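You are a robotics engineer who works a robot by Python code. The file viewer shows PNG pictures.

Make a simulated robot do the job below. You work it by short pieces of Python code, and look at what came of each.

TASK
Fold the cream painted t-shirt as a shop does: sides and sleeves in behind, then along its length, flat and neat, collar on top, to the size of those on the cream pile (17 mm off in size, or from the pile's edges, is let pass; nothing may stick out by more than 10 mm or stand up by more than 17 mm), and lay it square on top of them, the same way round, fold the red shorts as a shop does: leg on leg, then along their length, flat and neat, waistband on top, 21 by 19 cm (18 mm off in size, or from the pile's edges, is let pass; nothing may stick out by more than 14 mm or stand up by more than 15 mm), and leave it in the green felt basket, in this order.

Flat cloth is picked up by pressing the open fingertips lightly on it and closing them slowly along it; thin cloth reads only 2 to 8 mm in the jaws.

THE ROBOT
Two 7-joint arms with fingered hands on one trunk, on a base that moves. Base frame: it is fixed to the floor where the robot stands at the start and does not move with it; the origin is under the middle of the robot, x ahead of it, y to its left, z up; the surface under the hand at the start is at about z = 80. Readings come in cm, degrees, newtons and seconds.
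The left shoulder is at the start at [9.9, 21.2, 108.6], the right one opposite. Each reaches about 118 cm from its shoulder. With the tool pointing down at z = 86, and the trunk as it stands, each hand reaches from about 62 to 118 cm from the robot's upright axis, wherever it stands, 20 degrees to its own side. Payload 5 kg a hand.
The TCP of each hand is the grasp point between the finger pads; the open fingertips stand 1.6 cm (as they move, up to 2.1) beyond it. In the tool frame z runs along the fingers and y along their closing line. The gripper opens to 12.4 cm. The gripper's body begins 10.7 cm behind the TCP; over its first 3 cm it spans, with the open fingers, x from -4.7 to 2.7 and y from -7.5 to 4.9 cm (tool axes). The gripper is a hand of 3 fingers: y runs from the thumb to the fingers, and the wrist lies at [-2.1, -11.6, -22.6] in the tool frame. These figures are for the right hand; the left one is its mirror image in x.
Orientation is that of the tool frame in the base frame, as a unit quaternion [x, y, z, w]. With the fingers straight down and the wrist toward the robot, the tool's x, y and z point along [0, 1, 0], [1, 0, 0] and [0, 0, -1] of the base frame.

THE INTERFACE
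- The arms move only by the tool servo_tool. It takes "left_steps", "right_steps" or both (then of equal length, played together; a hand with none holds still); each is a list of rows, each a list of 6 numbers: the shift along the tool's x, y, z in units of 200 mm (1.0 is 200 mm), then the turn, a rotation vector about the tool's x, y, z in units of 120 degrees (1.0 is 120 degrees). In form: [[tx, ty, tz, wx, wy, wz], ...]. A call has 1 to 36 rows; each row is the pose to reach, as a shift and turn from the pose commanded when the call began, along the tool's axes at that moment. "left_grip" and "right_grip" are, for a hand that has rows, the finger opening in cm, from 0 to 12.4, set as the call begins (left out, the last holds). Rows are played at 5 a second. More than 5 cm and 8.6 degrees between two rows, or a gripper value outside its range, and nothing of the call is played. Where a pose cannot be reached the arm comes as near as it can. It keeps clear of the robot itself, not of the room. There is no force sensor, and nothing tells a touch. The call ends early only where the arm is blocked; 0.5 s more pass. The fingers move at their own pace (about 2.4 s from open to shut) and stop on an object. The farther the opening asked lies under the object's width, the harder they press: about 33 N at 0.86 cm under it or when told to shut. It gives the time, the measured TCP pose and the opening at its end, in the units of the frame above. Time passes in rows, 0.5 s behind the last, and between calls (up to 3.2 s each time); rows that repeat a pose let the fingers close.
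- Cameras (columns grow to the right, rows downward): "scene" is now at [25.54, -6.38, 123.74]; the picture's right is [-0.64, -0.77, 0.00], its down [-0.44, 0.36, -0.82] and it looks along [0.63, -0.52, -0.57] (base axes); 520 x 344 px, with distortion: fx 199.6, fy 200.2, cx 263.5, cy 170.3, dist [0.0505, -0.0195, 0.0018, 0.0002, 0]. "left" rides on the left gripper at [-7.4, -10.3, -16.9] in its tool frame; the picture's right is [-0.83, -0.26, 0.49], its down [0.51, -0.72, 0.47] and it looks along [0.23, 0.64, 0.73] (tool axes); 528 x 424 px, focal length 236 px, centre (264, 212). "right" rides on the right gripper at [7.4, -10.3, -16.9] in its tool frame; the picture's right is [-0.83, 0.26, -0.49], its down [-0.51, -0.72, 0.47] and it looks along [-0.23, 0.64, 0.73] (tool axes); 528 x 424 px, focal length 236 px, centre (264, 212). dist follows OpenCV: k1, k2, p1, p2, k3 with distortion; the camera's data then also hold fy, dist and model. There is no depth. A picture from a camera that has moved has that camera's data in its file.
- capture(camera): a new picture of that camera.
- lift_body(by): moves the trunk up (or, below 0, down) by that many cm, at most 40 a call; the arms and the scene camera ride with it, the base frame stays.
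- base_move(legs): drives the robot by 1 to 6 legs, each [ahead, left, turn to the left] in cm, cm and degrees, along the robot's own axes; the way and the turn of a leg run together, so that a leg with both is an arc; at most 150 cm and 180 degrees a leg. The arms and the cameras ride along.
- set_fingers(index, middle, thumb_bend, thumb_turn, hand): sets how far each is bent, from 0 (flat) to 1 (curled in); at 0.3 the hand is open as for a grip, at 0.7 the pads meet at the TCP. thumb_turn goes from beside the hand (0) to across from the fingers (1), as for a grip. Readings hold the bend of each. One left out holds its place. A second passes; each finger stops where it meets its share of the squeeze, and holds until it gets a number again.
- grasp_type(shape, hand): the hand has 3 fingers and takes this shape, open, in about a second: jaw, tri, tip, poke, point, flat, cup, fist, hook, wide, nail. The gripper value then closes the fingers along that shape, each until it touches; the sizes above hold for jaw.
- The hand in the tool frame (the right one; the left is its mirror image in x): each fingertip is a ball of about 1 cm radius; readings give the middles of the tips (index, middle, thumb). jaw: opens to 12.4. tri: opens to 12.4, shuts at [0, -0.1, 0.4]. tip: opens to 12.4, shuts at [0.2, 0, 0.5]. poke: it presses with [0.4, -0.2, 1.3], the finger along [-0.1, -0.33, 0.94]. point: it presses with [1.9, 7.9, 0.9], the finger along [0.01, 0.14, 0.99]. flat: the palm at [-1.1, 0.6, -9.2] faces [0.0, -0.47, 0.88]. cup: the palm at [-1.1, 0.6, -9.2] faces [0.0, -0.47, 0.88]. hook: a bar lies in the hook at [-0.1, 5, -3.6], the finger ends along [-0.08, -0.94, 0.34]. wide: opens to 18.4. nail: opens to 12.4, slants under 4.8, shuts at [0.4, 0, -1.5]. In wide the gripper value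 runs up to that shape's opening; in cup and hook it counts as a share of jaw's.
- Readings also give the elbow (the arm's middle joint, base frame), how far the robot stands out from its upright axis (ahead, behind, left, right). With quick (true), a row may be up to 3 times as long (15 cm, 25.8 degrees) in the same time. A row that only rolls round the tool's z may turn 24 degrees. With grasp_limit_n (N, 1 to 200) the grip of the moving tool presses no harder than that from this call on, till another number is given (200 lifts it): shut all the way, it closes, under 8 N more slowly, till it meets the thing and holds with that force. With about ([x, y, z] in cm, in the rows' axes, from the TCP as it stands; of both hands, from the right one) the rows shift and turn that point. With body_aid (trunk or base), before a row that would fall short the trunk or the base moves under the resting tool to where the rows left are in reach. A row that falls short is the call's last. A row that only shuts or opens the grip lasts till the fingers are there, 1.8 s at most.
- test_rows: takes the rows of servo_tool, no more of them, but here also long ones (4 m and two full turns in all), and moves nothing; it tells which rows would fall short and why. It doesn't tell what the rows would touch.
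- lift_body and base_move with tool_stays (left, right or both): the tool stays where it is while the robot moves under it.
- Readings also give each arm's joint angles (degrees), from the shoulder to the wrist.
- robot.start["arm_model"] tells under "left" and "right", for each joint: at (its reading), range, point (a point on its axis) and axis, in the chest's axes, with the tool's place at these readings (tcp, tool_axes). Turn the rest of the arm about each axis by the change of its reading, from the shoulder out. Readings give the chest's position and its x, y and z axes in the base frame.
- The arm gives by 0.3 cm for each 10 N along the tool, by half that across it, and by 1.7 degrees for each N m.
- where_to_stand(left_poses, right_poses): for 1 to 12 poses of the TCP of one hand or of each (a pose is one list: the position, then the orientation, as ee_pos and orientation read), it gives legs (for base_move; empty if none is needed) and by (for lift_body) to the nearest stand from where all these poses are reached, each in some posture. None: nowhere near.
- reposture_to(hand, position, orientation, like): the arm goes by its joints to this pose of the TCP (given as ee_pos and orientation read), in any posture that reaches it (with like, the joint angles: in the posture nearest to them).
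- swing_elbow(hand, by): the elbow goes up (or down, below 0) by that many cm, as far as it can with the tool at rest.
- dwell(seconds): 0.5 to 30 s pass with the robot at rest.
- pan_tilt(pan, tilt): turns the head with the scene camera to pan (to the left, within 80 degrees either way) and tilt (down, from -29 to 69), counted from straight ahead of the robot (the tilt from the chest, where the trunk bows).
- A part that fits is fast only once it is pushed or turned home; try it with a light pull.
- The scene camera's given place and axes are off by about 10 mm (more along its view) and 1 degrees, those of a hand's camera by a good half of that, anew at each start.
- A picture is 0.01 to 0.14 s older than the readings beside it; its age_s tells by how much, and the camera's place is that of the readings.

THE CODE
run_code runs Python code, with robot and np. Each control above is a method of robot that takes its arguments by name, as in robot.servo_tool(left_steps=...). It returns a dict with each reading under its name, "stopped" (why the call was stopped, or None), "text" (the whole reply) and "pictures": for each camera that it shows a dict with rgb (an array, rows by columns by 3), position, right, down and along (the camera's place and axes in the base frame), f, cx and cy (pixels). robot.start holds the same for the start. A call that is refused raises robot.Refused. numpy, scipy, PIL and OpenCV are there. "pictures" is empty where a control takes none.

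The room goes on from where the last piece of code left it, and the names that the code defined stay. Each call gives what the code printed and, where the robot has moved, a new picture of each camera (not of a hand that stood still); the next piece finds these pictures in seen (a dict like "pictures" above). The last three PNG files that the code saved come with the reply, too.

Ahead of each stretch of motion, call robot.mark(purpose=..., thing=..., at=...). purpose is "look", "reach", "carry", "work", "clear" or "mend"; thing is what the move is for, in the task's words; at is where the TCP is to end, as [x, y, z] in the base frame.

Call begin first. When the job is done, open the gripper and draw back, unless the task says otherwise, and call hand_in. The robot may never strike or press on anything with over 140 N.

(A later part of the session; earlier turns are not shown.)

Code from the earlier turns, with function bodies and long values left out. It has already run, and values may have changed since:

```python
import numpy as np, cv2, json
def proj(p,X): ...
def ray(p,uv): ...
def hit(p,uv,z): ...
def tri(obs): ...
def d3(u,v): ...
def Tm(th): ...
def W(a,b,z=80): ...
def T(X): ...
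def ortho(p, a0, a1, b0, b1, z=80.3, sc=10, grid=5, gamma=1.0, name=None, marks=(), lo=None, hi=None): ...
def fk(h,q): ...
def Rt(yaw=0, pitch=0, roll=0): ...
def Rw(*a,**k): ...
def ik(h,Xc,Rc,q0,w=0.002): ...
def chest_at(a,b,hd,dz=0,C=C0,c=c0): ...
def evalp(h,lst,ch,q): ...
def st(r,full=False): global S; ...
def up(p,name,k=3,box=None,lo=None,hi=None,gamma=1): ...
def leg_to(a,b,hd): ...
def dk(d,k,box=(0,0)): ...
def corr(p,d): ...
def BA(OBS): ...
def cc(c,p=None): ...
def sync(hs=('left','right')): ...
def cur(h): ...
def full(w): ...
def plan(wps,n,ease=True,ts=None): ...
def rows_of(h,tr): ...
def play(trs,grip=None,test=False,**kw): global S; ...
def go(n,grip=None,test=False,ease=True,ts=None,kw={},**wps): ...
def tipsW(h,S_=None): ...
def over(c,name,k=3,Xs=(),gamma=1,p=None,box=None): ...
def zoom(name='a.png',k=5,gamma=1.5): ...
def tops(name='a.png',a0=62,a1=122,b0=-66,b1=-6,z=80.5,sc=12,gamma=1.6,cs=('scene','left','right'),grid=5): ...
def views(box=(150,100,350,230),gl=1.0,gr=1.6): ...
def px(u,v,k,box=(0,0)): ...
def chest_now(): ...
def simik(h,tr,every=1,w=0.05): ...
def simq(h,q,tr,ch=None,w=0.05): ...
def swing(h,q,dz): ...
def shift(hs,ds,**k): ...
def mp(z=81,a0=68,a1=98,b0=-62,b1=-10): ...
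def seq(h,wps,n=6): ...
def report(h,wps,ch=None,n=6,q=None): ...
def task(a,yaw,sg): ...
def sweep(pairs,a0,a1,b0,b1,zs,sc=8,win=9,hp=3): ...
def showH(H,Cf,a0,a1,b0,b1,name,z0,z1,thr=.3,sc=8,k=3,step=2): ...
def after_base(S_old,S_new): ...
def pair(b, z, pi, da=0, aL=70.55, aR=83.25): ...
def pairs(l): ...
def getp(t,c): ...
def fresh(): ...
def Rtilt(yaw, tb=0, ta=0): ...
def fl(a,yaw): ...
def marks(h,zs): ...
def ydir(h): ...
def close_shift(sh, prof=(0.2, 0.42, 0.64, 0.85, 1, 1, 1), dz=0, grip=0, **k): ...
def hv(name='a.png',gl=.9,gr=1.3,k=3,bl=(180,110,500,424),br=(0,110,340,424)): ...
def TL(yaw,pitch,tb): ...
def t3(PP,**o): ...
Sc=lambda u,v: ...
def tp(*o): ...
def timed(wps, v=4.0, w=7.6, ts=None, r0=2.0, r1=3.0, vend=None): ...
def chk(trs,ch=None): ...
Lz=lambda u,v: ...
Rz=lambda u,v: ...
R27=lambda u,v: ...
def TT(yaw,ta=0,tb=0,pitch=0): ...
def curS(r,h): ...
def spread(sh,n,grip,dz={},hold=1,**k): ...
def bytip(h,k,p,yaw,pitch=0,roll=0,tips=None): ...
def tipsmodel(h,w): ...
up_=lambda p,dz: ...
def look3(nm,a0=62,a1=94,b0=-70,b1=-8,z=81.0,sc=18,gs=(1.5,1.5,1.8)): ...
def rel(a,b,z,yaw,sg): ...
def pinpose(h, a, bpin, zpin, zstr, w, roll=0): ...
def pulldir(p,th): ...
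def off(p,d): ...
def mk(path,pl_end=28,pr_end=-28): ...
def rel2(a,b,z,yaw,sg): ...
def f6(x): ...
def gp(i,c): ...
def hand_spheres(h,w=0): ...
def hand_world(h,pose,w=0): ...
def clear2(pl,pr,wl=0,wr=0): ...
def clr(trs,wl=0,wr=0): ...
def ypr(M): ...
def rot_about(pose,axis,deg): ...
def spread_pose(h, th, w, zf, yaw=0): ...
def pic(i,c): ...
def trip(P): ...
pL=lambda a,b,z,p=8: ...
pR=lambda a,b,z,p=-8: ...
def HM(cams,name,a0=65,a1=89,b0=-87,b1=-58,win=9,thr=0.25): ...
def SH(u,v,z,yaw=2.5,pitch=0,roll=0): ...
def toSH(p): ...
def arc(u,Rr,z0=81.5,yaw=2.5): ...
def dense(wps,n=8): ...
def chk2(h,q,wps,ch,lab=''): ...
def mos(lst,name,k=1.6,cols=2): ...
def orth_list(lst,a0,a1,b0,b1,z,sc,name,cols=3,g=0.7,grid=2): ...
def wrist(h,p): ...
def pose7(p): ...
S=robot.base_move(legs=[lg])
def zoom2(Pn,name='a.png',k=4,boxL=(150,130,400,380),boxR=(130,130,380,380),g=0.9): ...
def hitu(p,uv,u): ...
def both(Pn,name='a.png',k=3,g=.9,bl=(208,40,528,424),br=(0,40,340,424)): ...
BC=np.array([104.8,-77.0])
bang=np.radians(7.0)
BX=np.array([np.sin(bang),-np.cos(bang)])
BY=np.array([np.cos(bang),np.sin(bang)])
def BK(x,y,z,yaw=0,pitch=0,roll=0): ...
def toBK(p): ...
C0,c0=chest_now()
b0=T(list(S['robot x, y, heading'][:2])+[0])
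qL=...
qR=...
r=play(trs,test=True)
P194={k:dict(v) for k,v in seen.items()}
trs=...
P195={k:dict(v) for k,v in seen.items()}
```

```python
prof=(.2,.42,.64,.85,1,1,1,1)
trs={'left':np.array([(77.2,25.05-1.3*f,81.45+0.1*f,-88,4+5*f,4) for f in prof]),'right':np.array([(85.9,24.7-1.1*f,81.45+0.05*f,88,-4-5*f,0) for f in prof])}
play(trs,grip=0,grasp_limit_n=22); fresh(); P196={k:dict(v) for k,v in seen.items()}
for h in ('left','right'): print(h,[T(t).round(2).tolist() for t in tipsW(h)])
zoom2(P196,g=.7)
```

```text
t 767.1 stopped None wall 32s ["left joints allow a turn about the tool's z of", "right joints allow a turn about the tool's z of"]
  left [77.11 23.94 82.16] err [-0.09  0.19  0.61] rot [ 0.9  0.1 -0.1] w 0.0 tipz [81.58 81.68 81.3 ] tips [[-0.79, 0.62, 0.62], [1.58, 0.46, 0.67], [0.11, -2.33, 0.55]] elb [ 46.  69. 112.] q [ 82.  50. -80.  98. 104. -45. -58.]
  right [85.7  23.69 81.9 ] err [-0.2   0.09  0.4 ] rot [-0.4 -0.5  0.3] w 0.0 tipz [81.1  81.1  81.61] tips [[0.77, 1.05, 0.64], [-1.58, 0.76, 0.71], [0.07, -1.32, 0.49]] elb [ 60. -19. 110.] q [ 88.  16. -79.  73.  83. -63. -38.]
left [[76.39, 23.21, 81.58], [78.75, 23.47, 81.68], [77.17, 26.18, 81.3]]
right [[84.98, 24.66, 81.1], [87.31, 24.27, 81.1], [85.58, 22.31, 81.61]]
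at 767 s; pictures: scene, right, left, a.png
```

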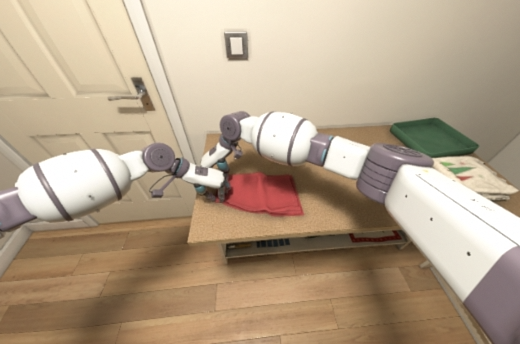

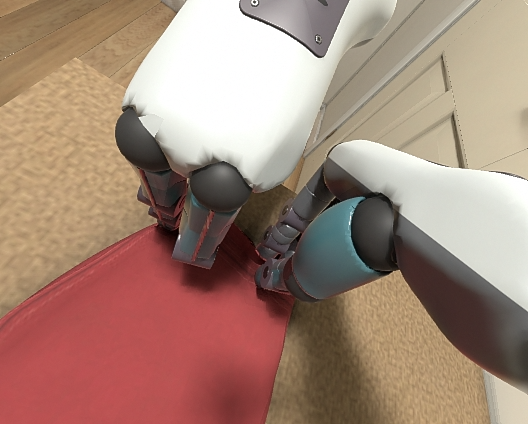

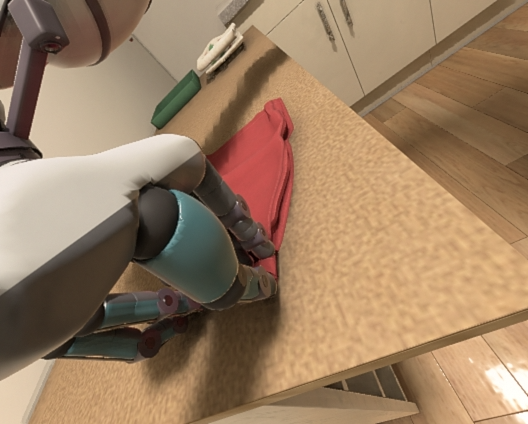

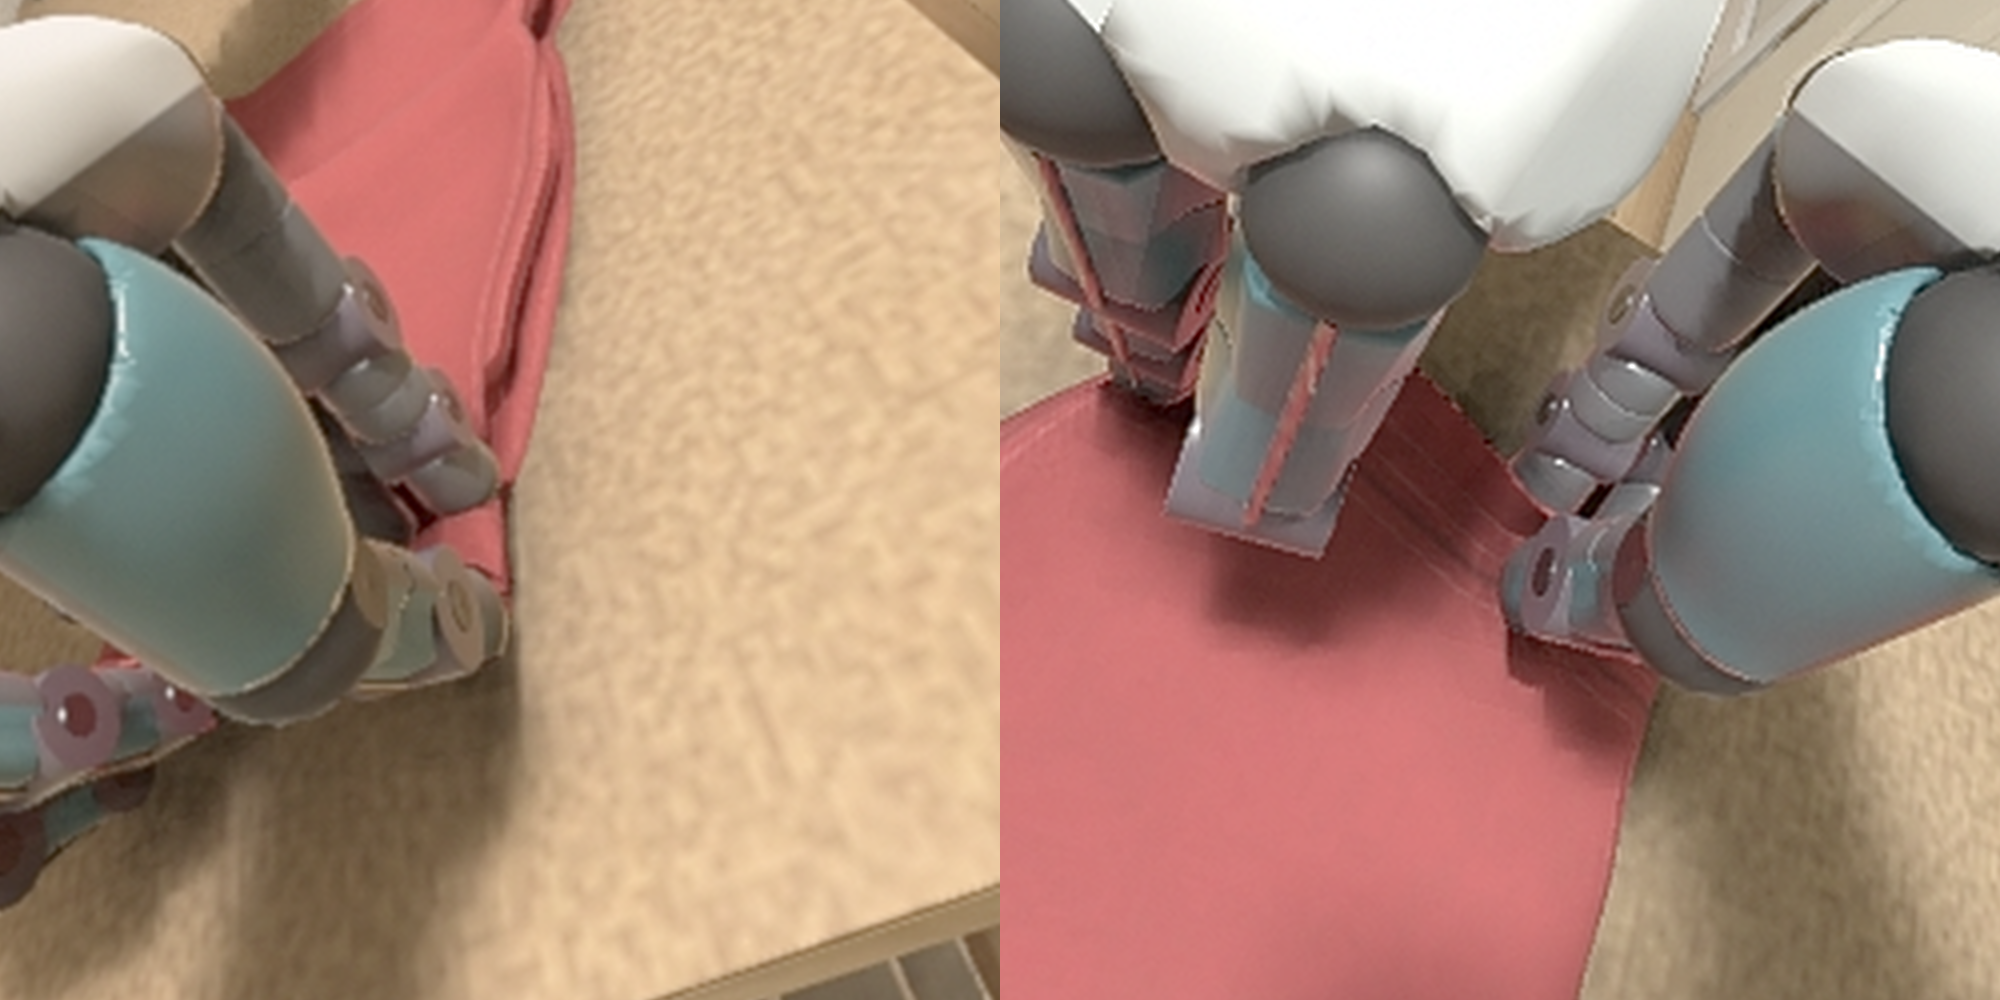

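```python
robot.mark(purpose='carry',thing='red shorts',at=[float(x) for x in W(*BK(6,-.8,83.5)[:3])])
dz=(.2,.35,.45,.5,.55,.7,1.1,1.9,3.0,4.2,5.2,5.7); db=(0,.1,.2,.25,.25,.25,.3,.6,1.1,1.7,2.3,2.6)
trs={'left':np.array([(77.2,23.75-b,81.55+z,-88,9,4) for z,b in zip(dz,db)]),'right':np.array([(85.9,23.6-b,81.5+z,88,-9,0) for z,b in zip(dz,db)])}
play(trs); fresh(); P197={k:dict(v) for k,v in seen.items()}
zoom2(P197,g=.7,boxL=(150,150,400,400))
over('scene','b.png',k=8,p=P197['scene'],box=(170,120,330,240))
```

```text
t 770.3 stopped None wall 50s ["left joints allow a turn about the tool's z of", "right joints allow a turn about the tool's z of"]
  left [77.35 21.04 87.26] err [ 0.15 -0.11  0.01] rot [-0.   0.1 -0.3] w 0.0 tipz [86.95 86.94 86.69] tips [[-0.48, -0.13, 0.26], [1.56, 0.13, 0.46], [0.5, -1.53, 0.37]] elb [ 47.  68. 114.] q [ 86.  50. -79. 102. 103. -47. -52.]
  right [85.82 20.71 87.17] err [-0.08 -0.29 -0.03] rot [-0.1 -0.2  0. ] w 0.0 tipz [86.44 86.76 86.92] tips [[1.33, 0.65, 0.63], [-1.58, 0.09, 0.41], [0.32, -0.95, 0.4]] elb [ 60. -22. 112.] q [ 92.  20. -78.  78.  85. -66. -36.]
at 770 s; pictures: scene, right, left, a.png, b.png
```

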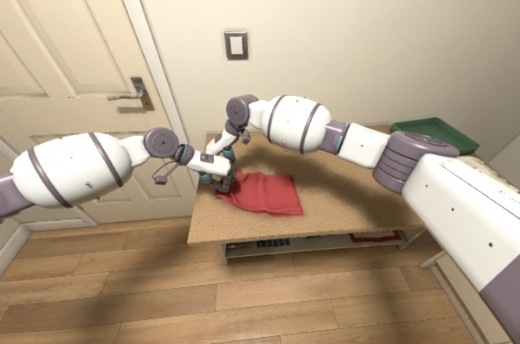

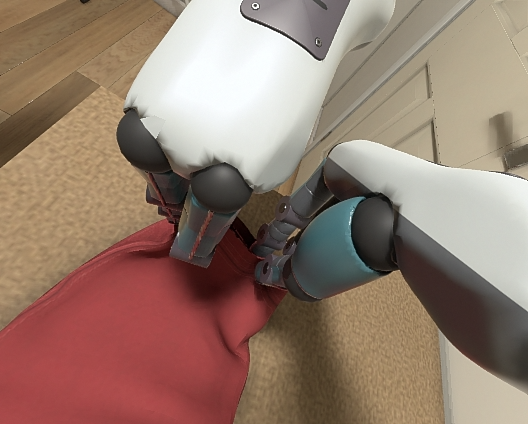

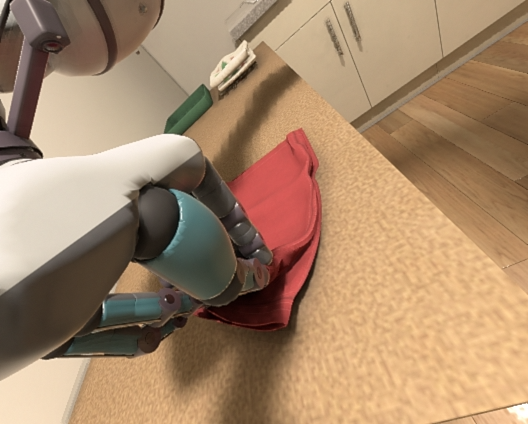

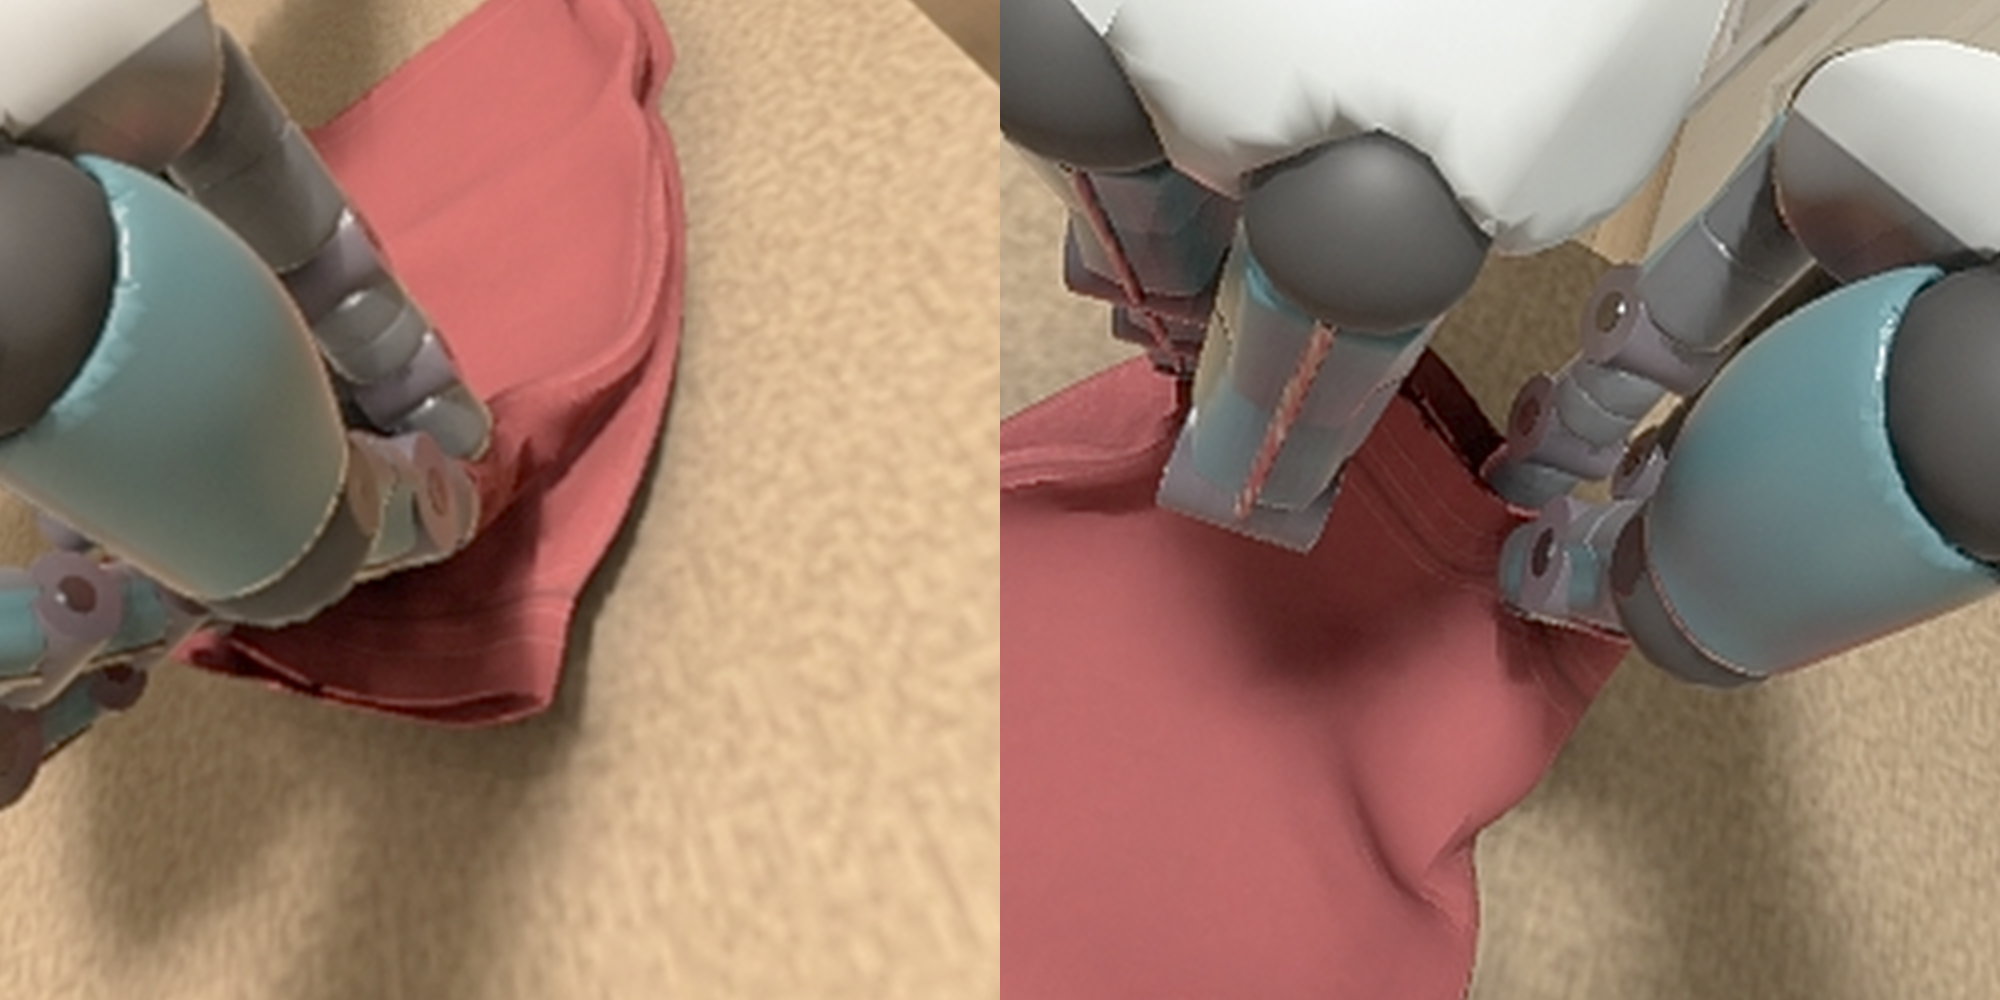

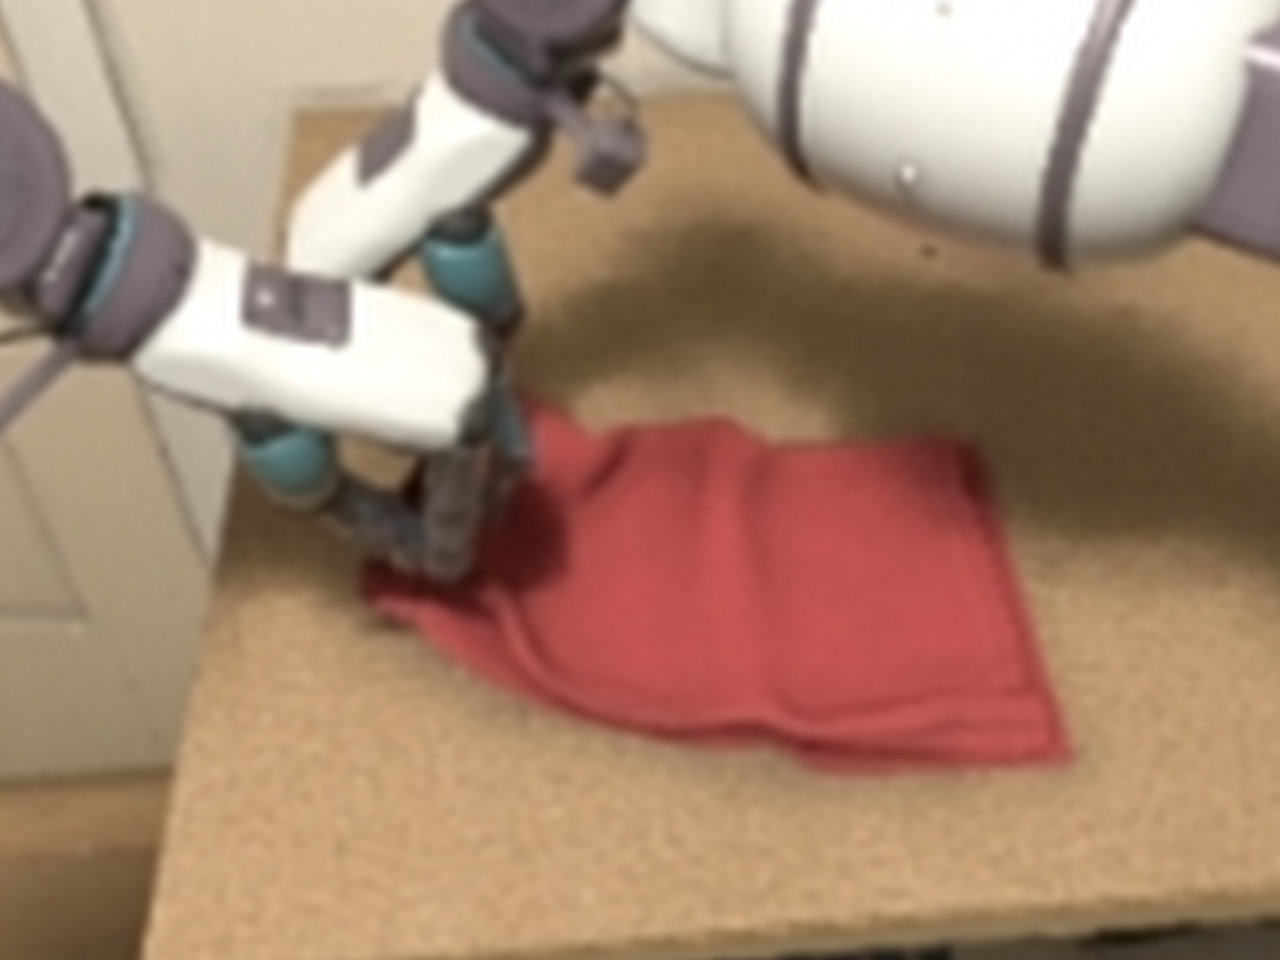

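```python
over('left','a.png',k=10,gamma=.6,p=P197['left'],box=(160,235,330,350))
over('scene','b.png',k=16,gamma=.8,p=P197['scene'],box=(200,160,270,215))
print(T(P197['left']['position']).round(1),T(P197['scene']['position']).round(1))
print(tp((P197,'left',px(550,705,4,(150,150))),(P197,'scene',px(370,605,8,(170,120)))))
pl=cc('left',P197['left'])
for z in (80.5,81.5,82.5): print(z,[T(hit(pl,px(*uv,4,(150,150)),z)).round(1).tolist() for uv in ((550,705),(450,725),(320,700),(575,610))])
```

```text
[ 68.3  33.4 101.9] [ 31.4  12.  143.5]
([78.7, 25.26, 81.63], [[-0.3, -0.0], [-0.0, 0.1]])
80.5 [[79.3, 24.8, 80.5], [82.2, 24.2, 80.5], [86.6, 22.0, 80.5], [78.0, 22.9, 80.5]]
81.5 [[78.7, 25.2, 81.5], [81.6, 24.7, 81.5], [85.7, 22.6, 81.5], [77.5, 23.4, 81.5]]
82.5 [[78.2, 25.6, 82.5], [80.9, 25.1, 82.5], [84.8, 23.1, 82.5], [77.0, 23.9, 82.5]]
at 770 s; pictures: a.png, b.png
```

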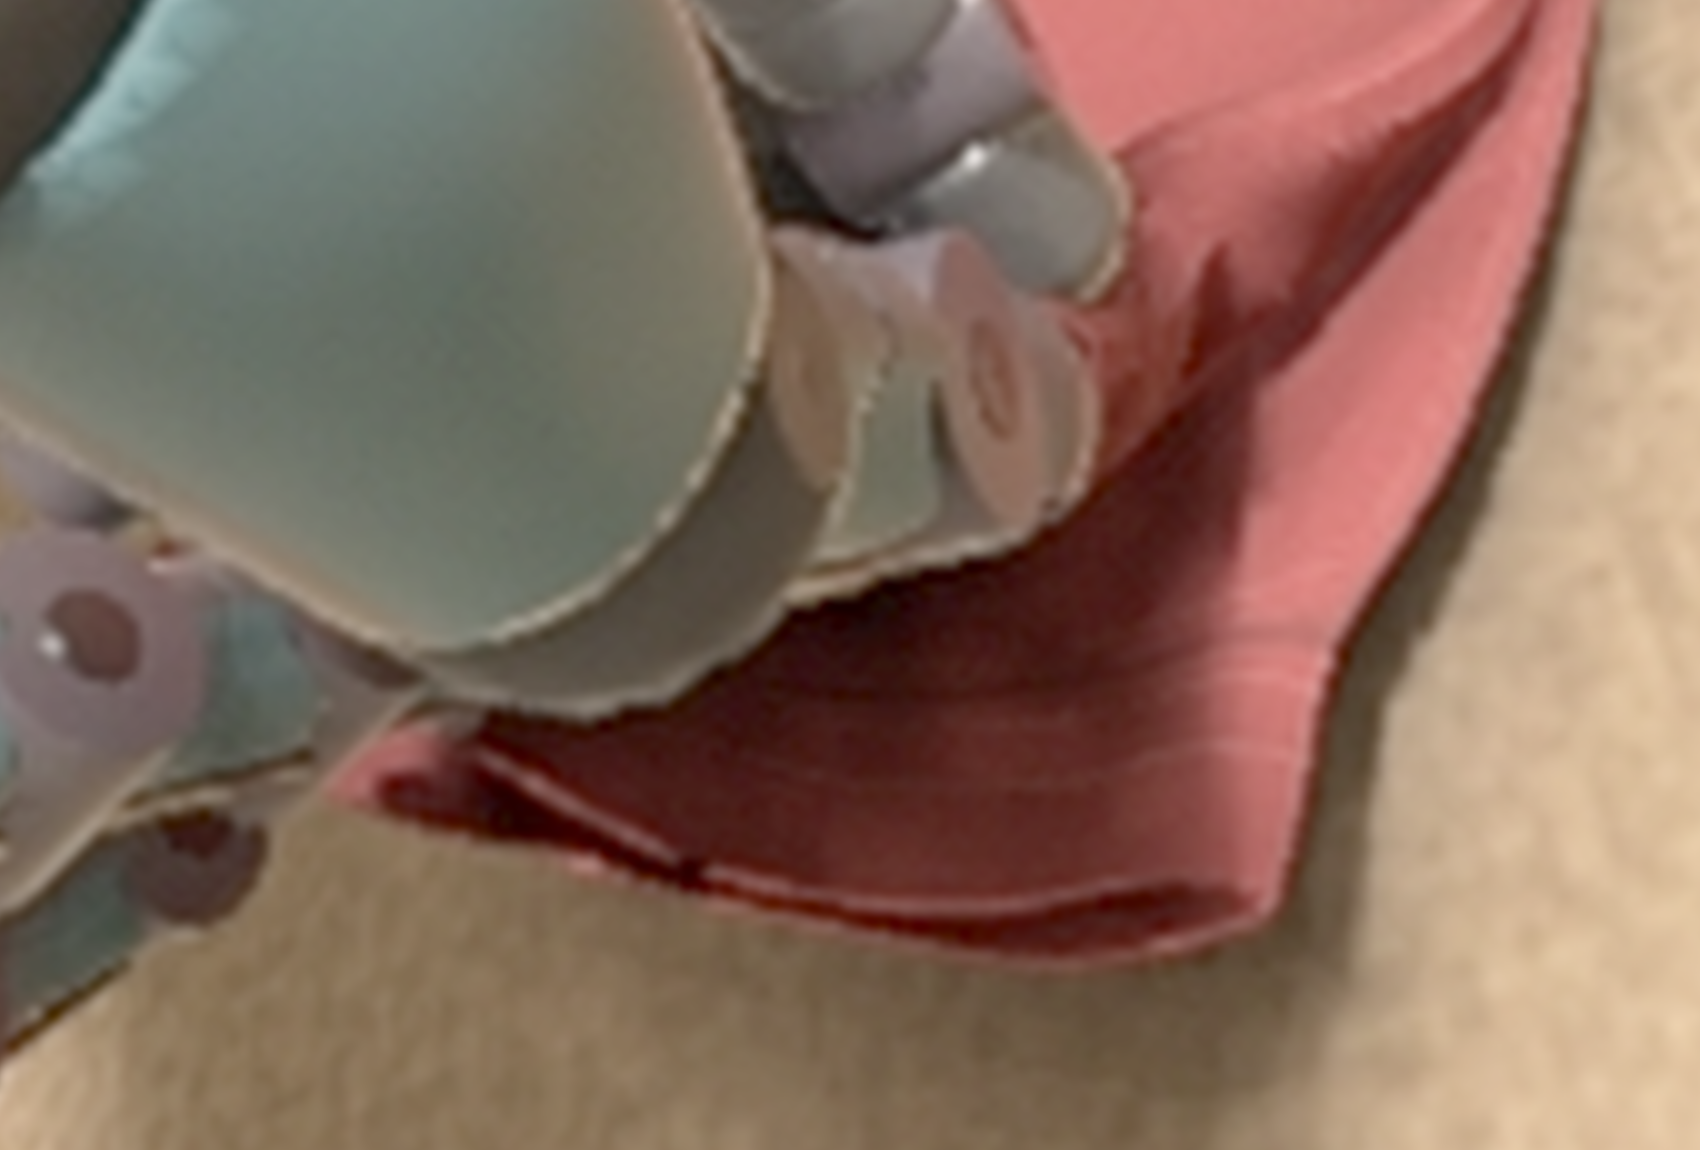

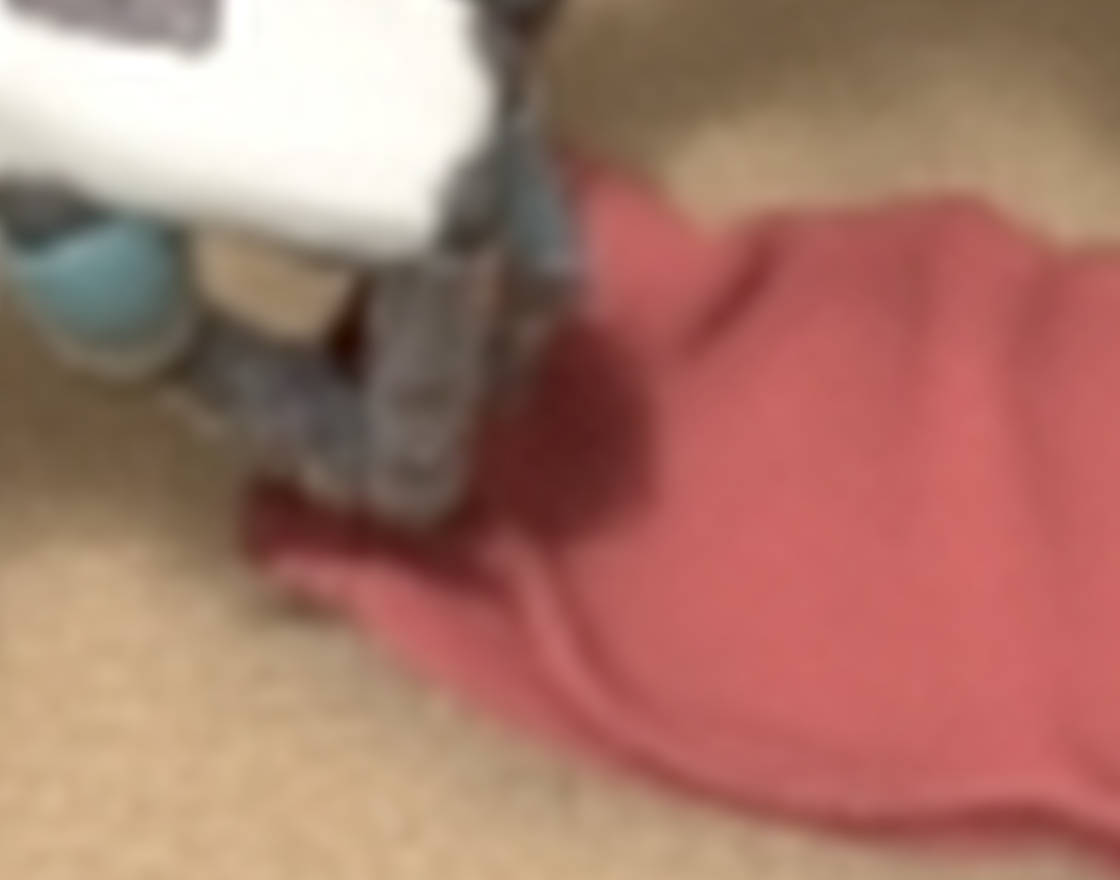

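```python
robot.mark(purpose='mend',thing='red shorts',at=[float(x) for x in W(77.0,33.3,83.0)])
trs=timed({'left':[(77.1,23.0,84.6,-88,12,4),(77.0,25.2,83.1,-88,15,4),(76.8,31.0,83.1,-88,18,4)],'right':[(85.8,22.8,84.5,88,-12,0),(85.7,25.0,83.0,88,-15,0),(85.5,30.8,83.0,88,-18,0)]},v=1.3); chk(trs); clr(trs)
r=play(trs,test=True); assert 'every row is in reach' in r['text']
play(trs); fresh(); P198={k:dict(v) for k,v in seen.items()}
zoom2(P198,g=.7,boxL=(150,100,400,350))
orth_list([(P198,'left'),(P198,'right'),(P198,'scene')],64,92,-2,38,81.2,16,'b.png',g=0.7,cols=3)
```

```text
left 12 rows; maxstep 4.0 |q6|min 45.0 err 0.1 marg 42.0 end [ 74.  57. -70.  95. 122. -49. -78.] elb [ 40.  72. 111.]
right 12 rows; maxstep 2.0 |q6|min 67.0 err 0.0 marg 28.0 end [ 93.   5. -84.  65.  80. -69. -31.] elb [ 62.  -9. 113.]
hand clearance 2.2
every row is in reach
left fingertips at the last pose, as now bent (base frame): [[82.3, -2.1, 82.8], [84.1, -3.0, 82.8], [83.7, -1.2, 82.4]]
right fingertips at the last pose, as now bent (base frame): [[89.6, -5.1, 82.2], [92.0, -6.7, 82.5], [89.9, -6.7, 82.8]]
t 773.1 stopped None wall 37s ["left joints allow a turn about the tool's z of", "right joints allow a turn about the tool's z of"]
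  left [76.78 30.93 83.22] err [-0.02 -0.07  0.12] rot [ 0.2  0.  -0.2] w 0.0 tipz [82.9  82.93 82.43] tips [[-0.48, -0.13, 0.26], [1.56, 0.13, 0.46], [0.5, -1.53, 0.37]] elb [ 40.  72. 111.] q [ 74.  57. -70.  95. 121. -49. -77.]
  right [85.57 30.46 82.92] err [ 0.07 -0.34 -0.08] rot [-0.2 -0.1  0.1] w 0.0 tipz [82.12 82.51 82.83] tips [[1.33, 0.65, 0.63], [-1.58, 0.09, 0.41], [0.32, -0.95, 0.4]] elb [ 62.  -9. 112.] q [ 92.   5. -83.  65.  80. -69. -31.]
at 773 s; pictures: scene, right, left, a.png, b.png
```

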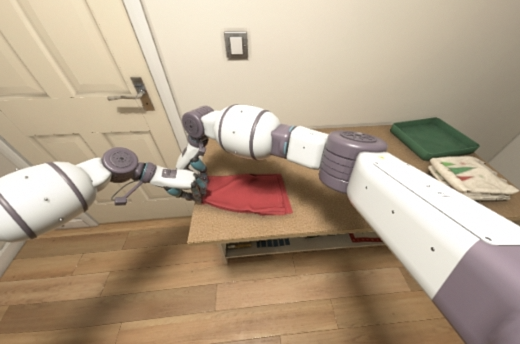

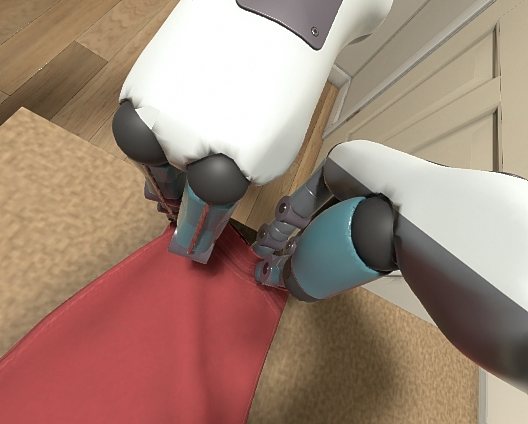

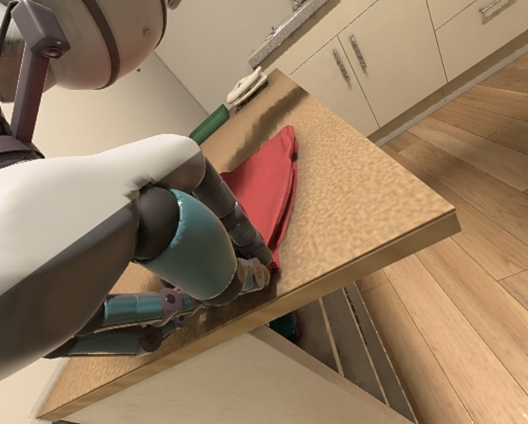

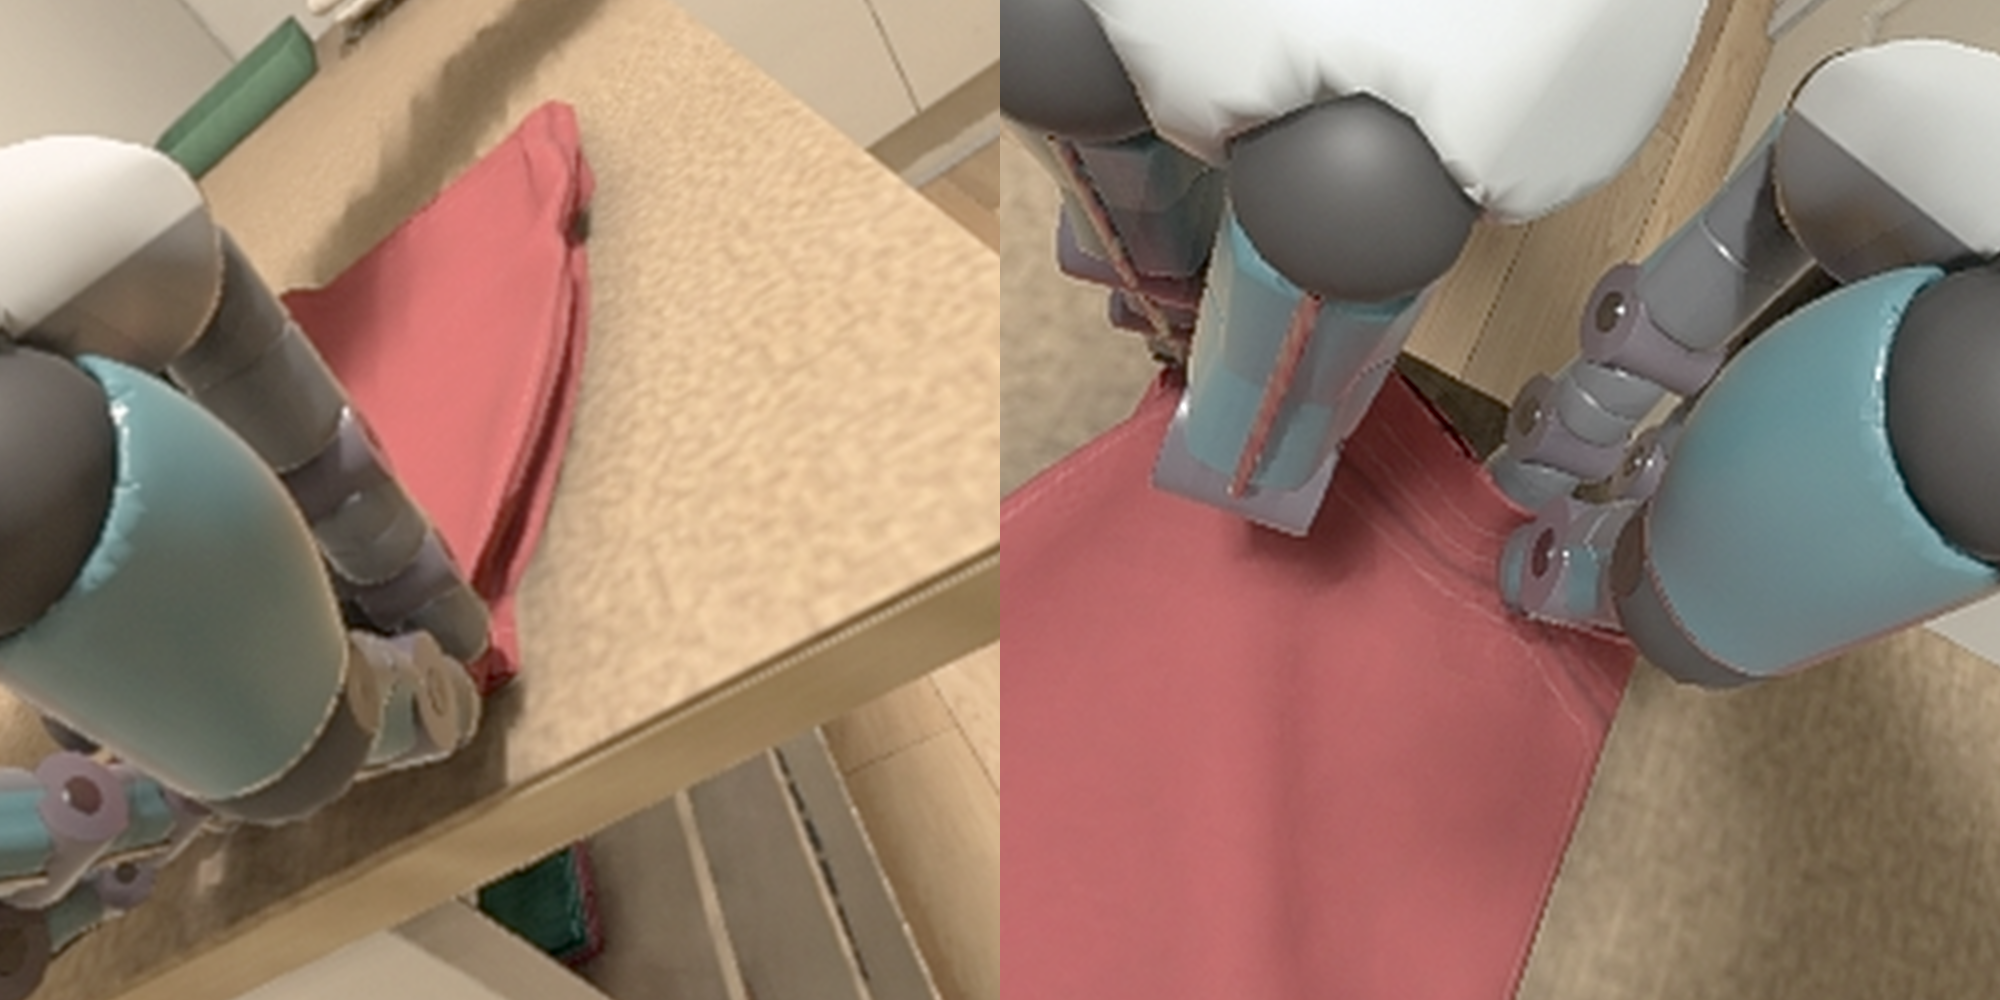

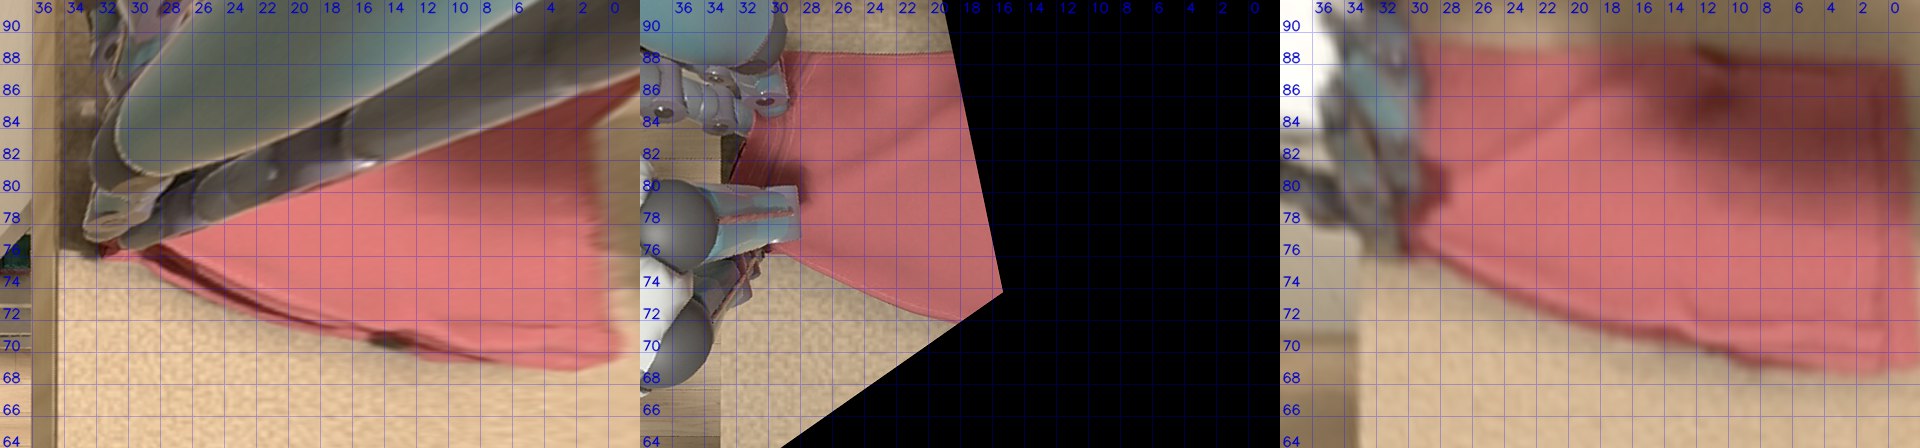

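```python
trs=timed({'left':[(76.6,36.8,82.9,-88,24,4)],'right':[(85.35,36.6,82.8,88,-22,0)]},v=1.3); chk(trs); clr(trs)
r=play(trs,test=True); assert 'every row is in reach' in r['text']
play(trs)
trs=timed({'left':[(76.6,34.9,82.7,-88,26,4)],'right':[(85.35,34.8,82.6,88,-22,0)]},v=0.8)
play(trs); fresh(); P199={k:dict(v) for k,v in seen.items()}
zoom2(P199,g=.7,boxL=(150,100,400,350))
orth_list([(P199,'left'),(P199,'right'),(P199,'scene')],64,92,1,41,81.0,16,'b.png',g=0.7,cols=3)
```

```text
left 7 rows; maxstep 3.0 |q6|min 49.0 err 0.1 marg 32.0 end [ 68.  60. -64.  90. 132. -54. -90.] elb [ 37.  74. 111.]
right 7 rows; maxstep 2.0 |q6|min 69.0 err 0.0 marg 19.0 end [ 94.  -4. -85.  55.  79. -71. -31.] elb [ 62.  -1. 114.]
hand clearance 2.3
every row is in reach
left fingertips at the last pose, as now bent (base frame): [[84.4, 3.3, 82.6], [86.2, 2.4, 82.6], [85.8, 4.2, 82.1]]
right fingertips at the last pose, as now bent (base frame): [[91.7, 0.2, 81.9], [94.2, -1.4, 82.3], [92.1, -1.4, 82.7]]
t 775.0 stopped None wall 21s ["left joints allow a turn about the tool's z of", "right joints allow a turn about the tool's z of"]
  left [76.54 36.67 82.93] err [-0.06 -0.13  0.03] rot [ 0.1  0.2 -0.1] w 0.0 tipz [82.61 82.67 82.  ] tips [[-0.48, -0.13, 0.26], [1.56, 0.13, 0.46], [0.5, -1.53, 0.37]] elb [ 37.  74. 111.] q [ 68.  60. -65.  90. 133. -54. -90.]
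  right [85.36 36.35 82.76] err [ 0.01 -0.25 -0.04] rot [-0.3 -0.   0.1] w 0.0 tipz [81.93 82.35 82.74] tips [[1.33, 0.65, 0.63], [-1.58, 0.09, 0.41], [0.32, -0.95, 0.4]] elb [ 62.  -2. 113.] q [ 94.  -4. -84.  55.  78. -71. -31.]
t 776.4 stopped None wall 11s ["left joints allow a turn about the tool's z of", "right joints allow a turn about the tool's z of"]
  left [76.66 34.73 82.65] err [ 0.06 -0.17 -0.05] rot [ 0.1 -0.1 -0.3] w 0.0 tipz [82.33 82.39 81.68] tips [[-0.48, -0.13, 0.26], [1.56, 0.13, 0.46], [0.5, -1.53, 0.37]] elb [ 38.  73. 110.] q [ 67.  58. -64.  90. 134. -53. -91.]
  right [85.32 34.68 82.46] err [-0.03 -0.12 -0.14] rot [ 0.2 -0.1  0.3] w 0.0 tipz [81.63 82.05 82.45] tips [[1.33, 0.65, 0.63], [-1.58, 0.09, 0.41], [0.32, -0.95, 0.4]] elb [ 62.  -3. 113.] q [ 94.  -2. -86.  58.  79. -71. -30.]
at 776 s; pictures: scene, right, left, a.png, b.png
```

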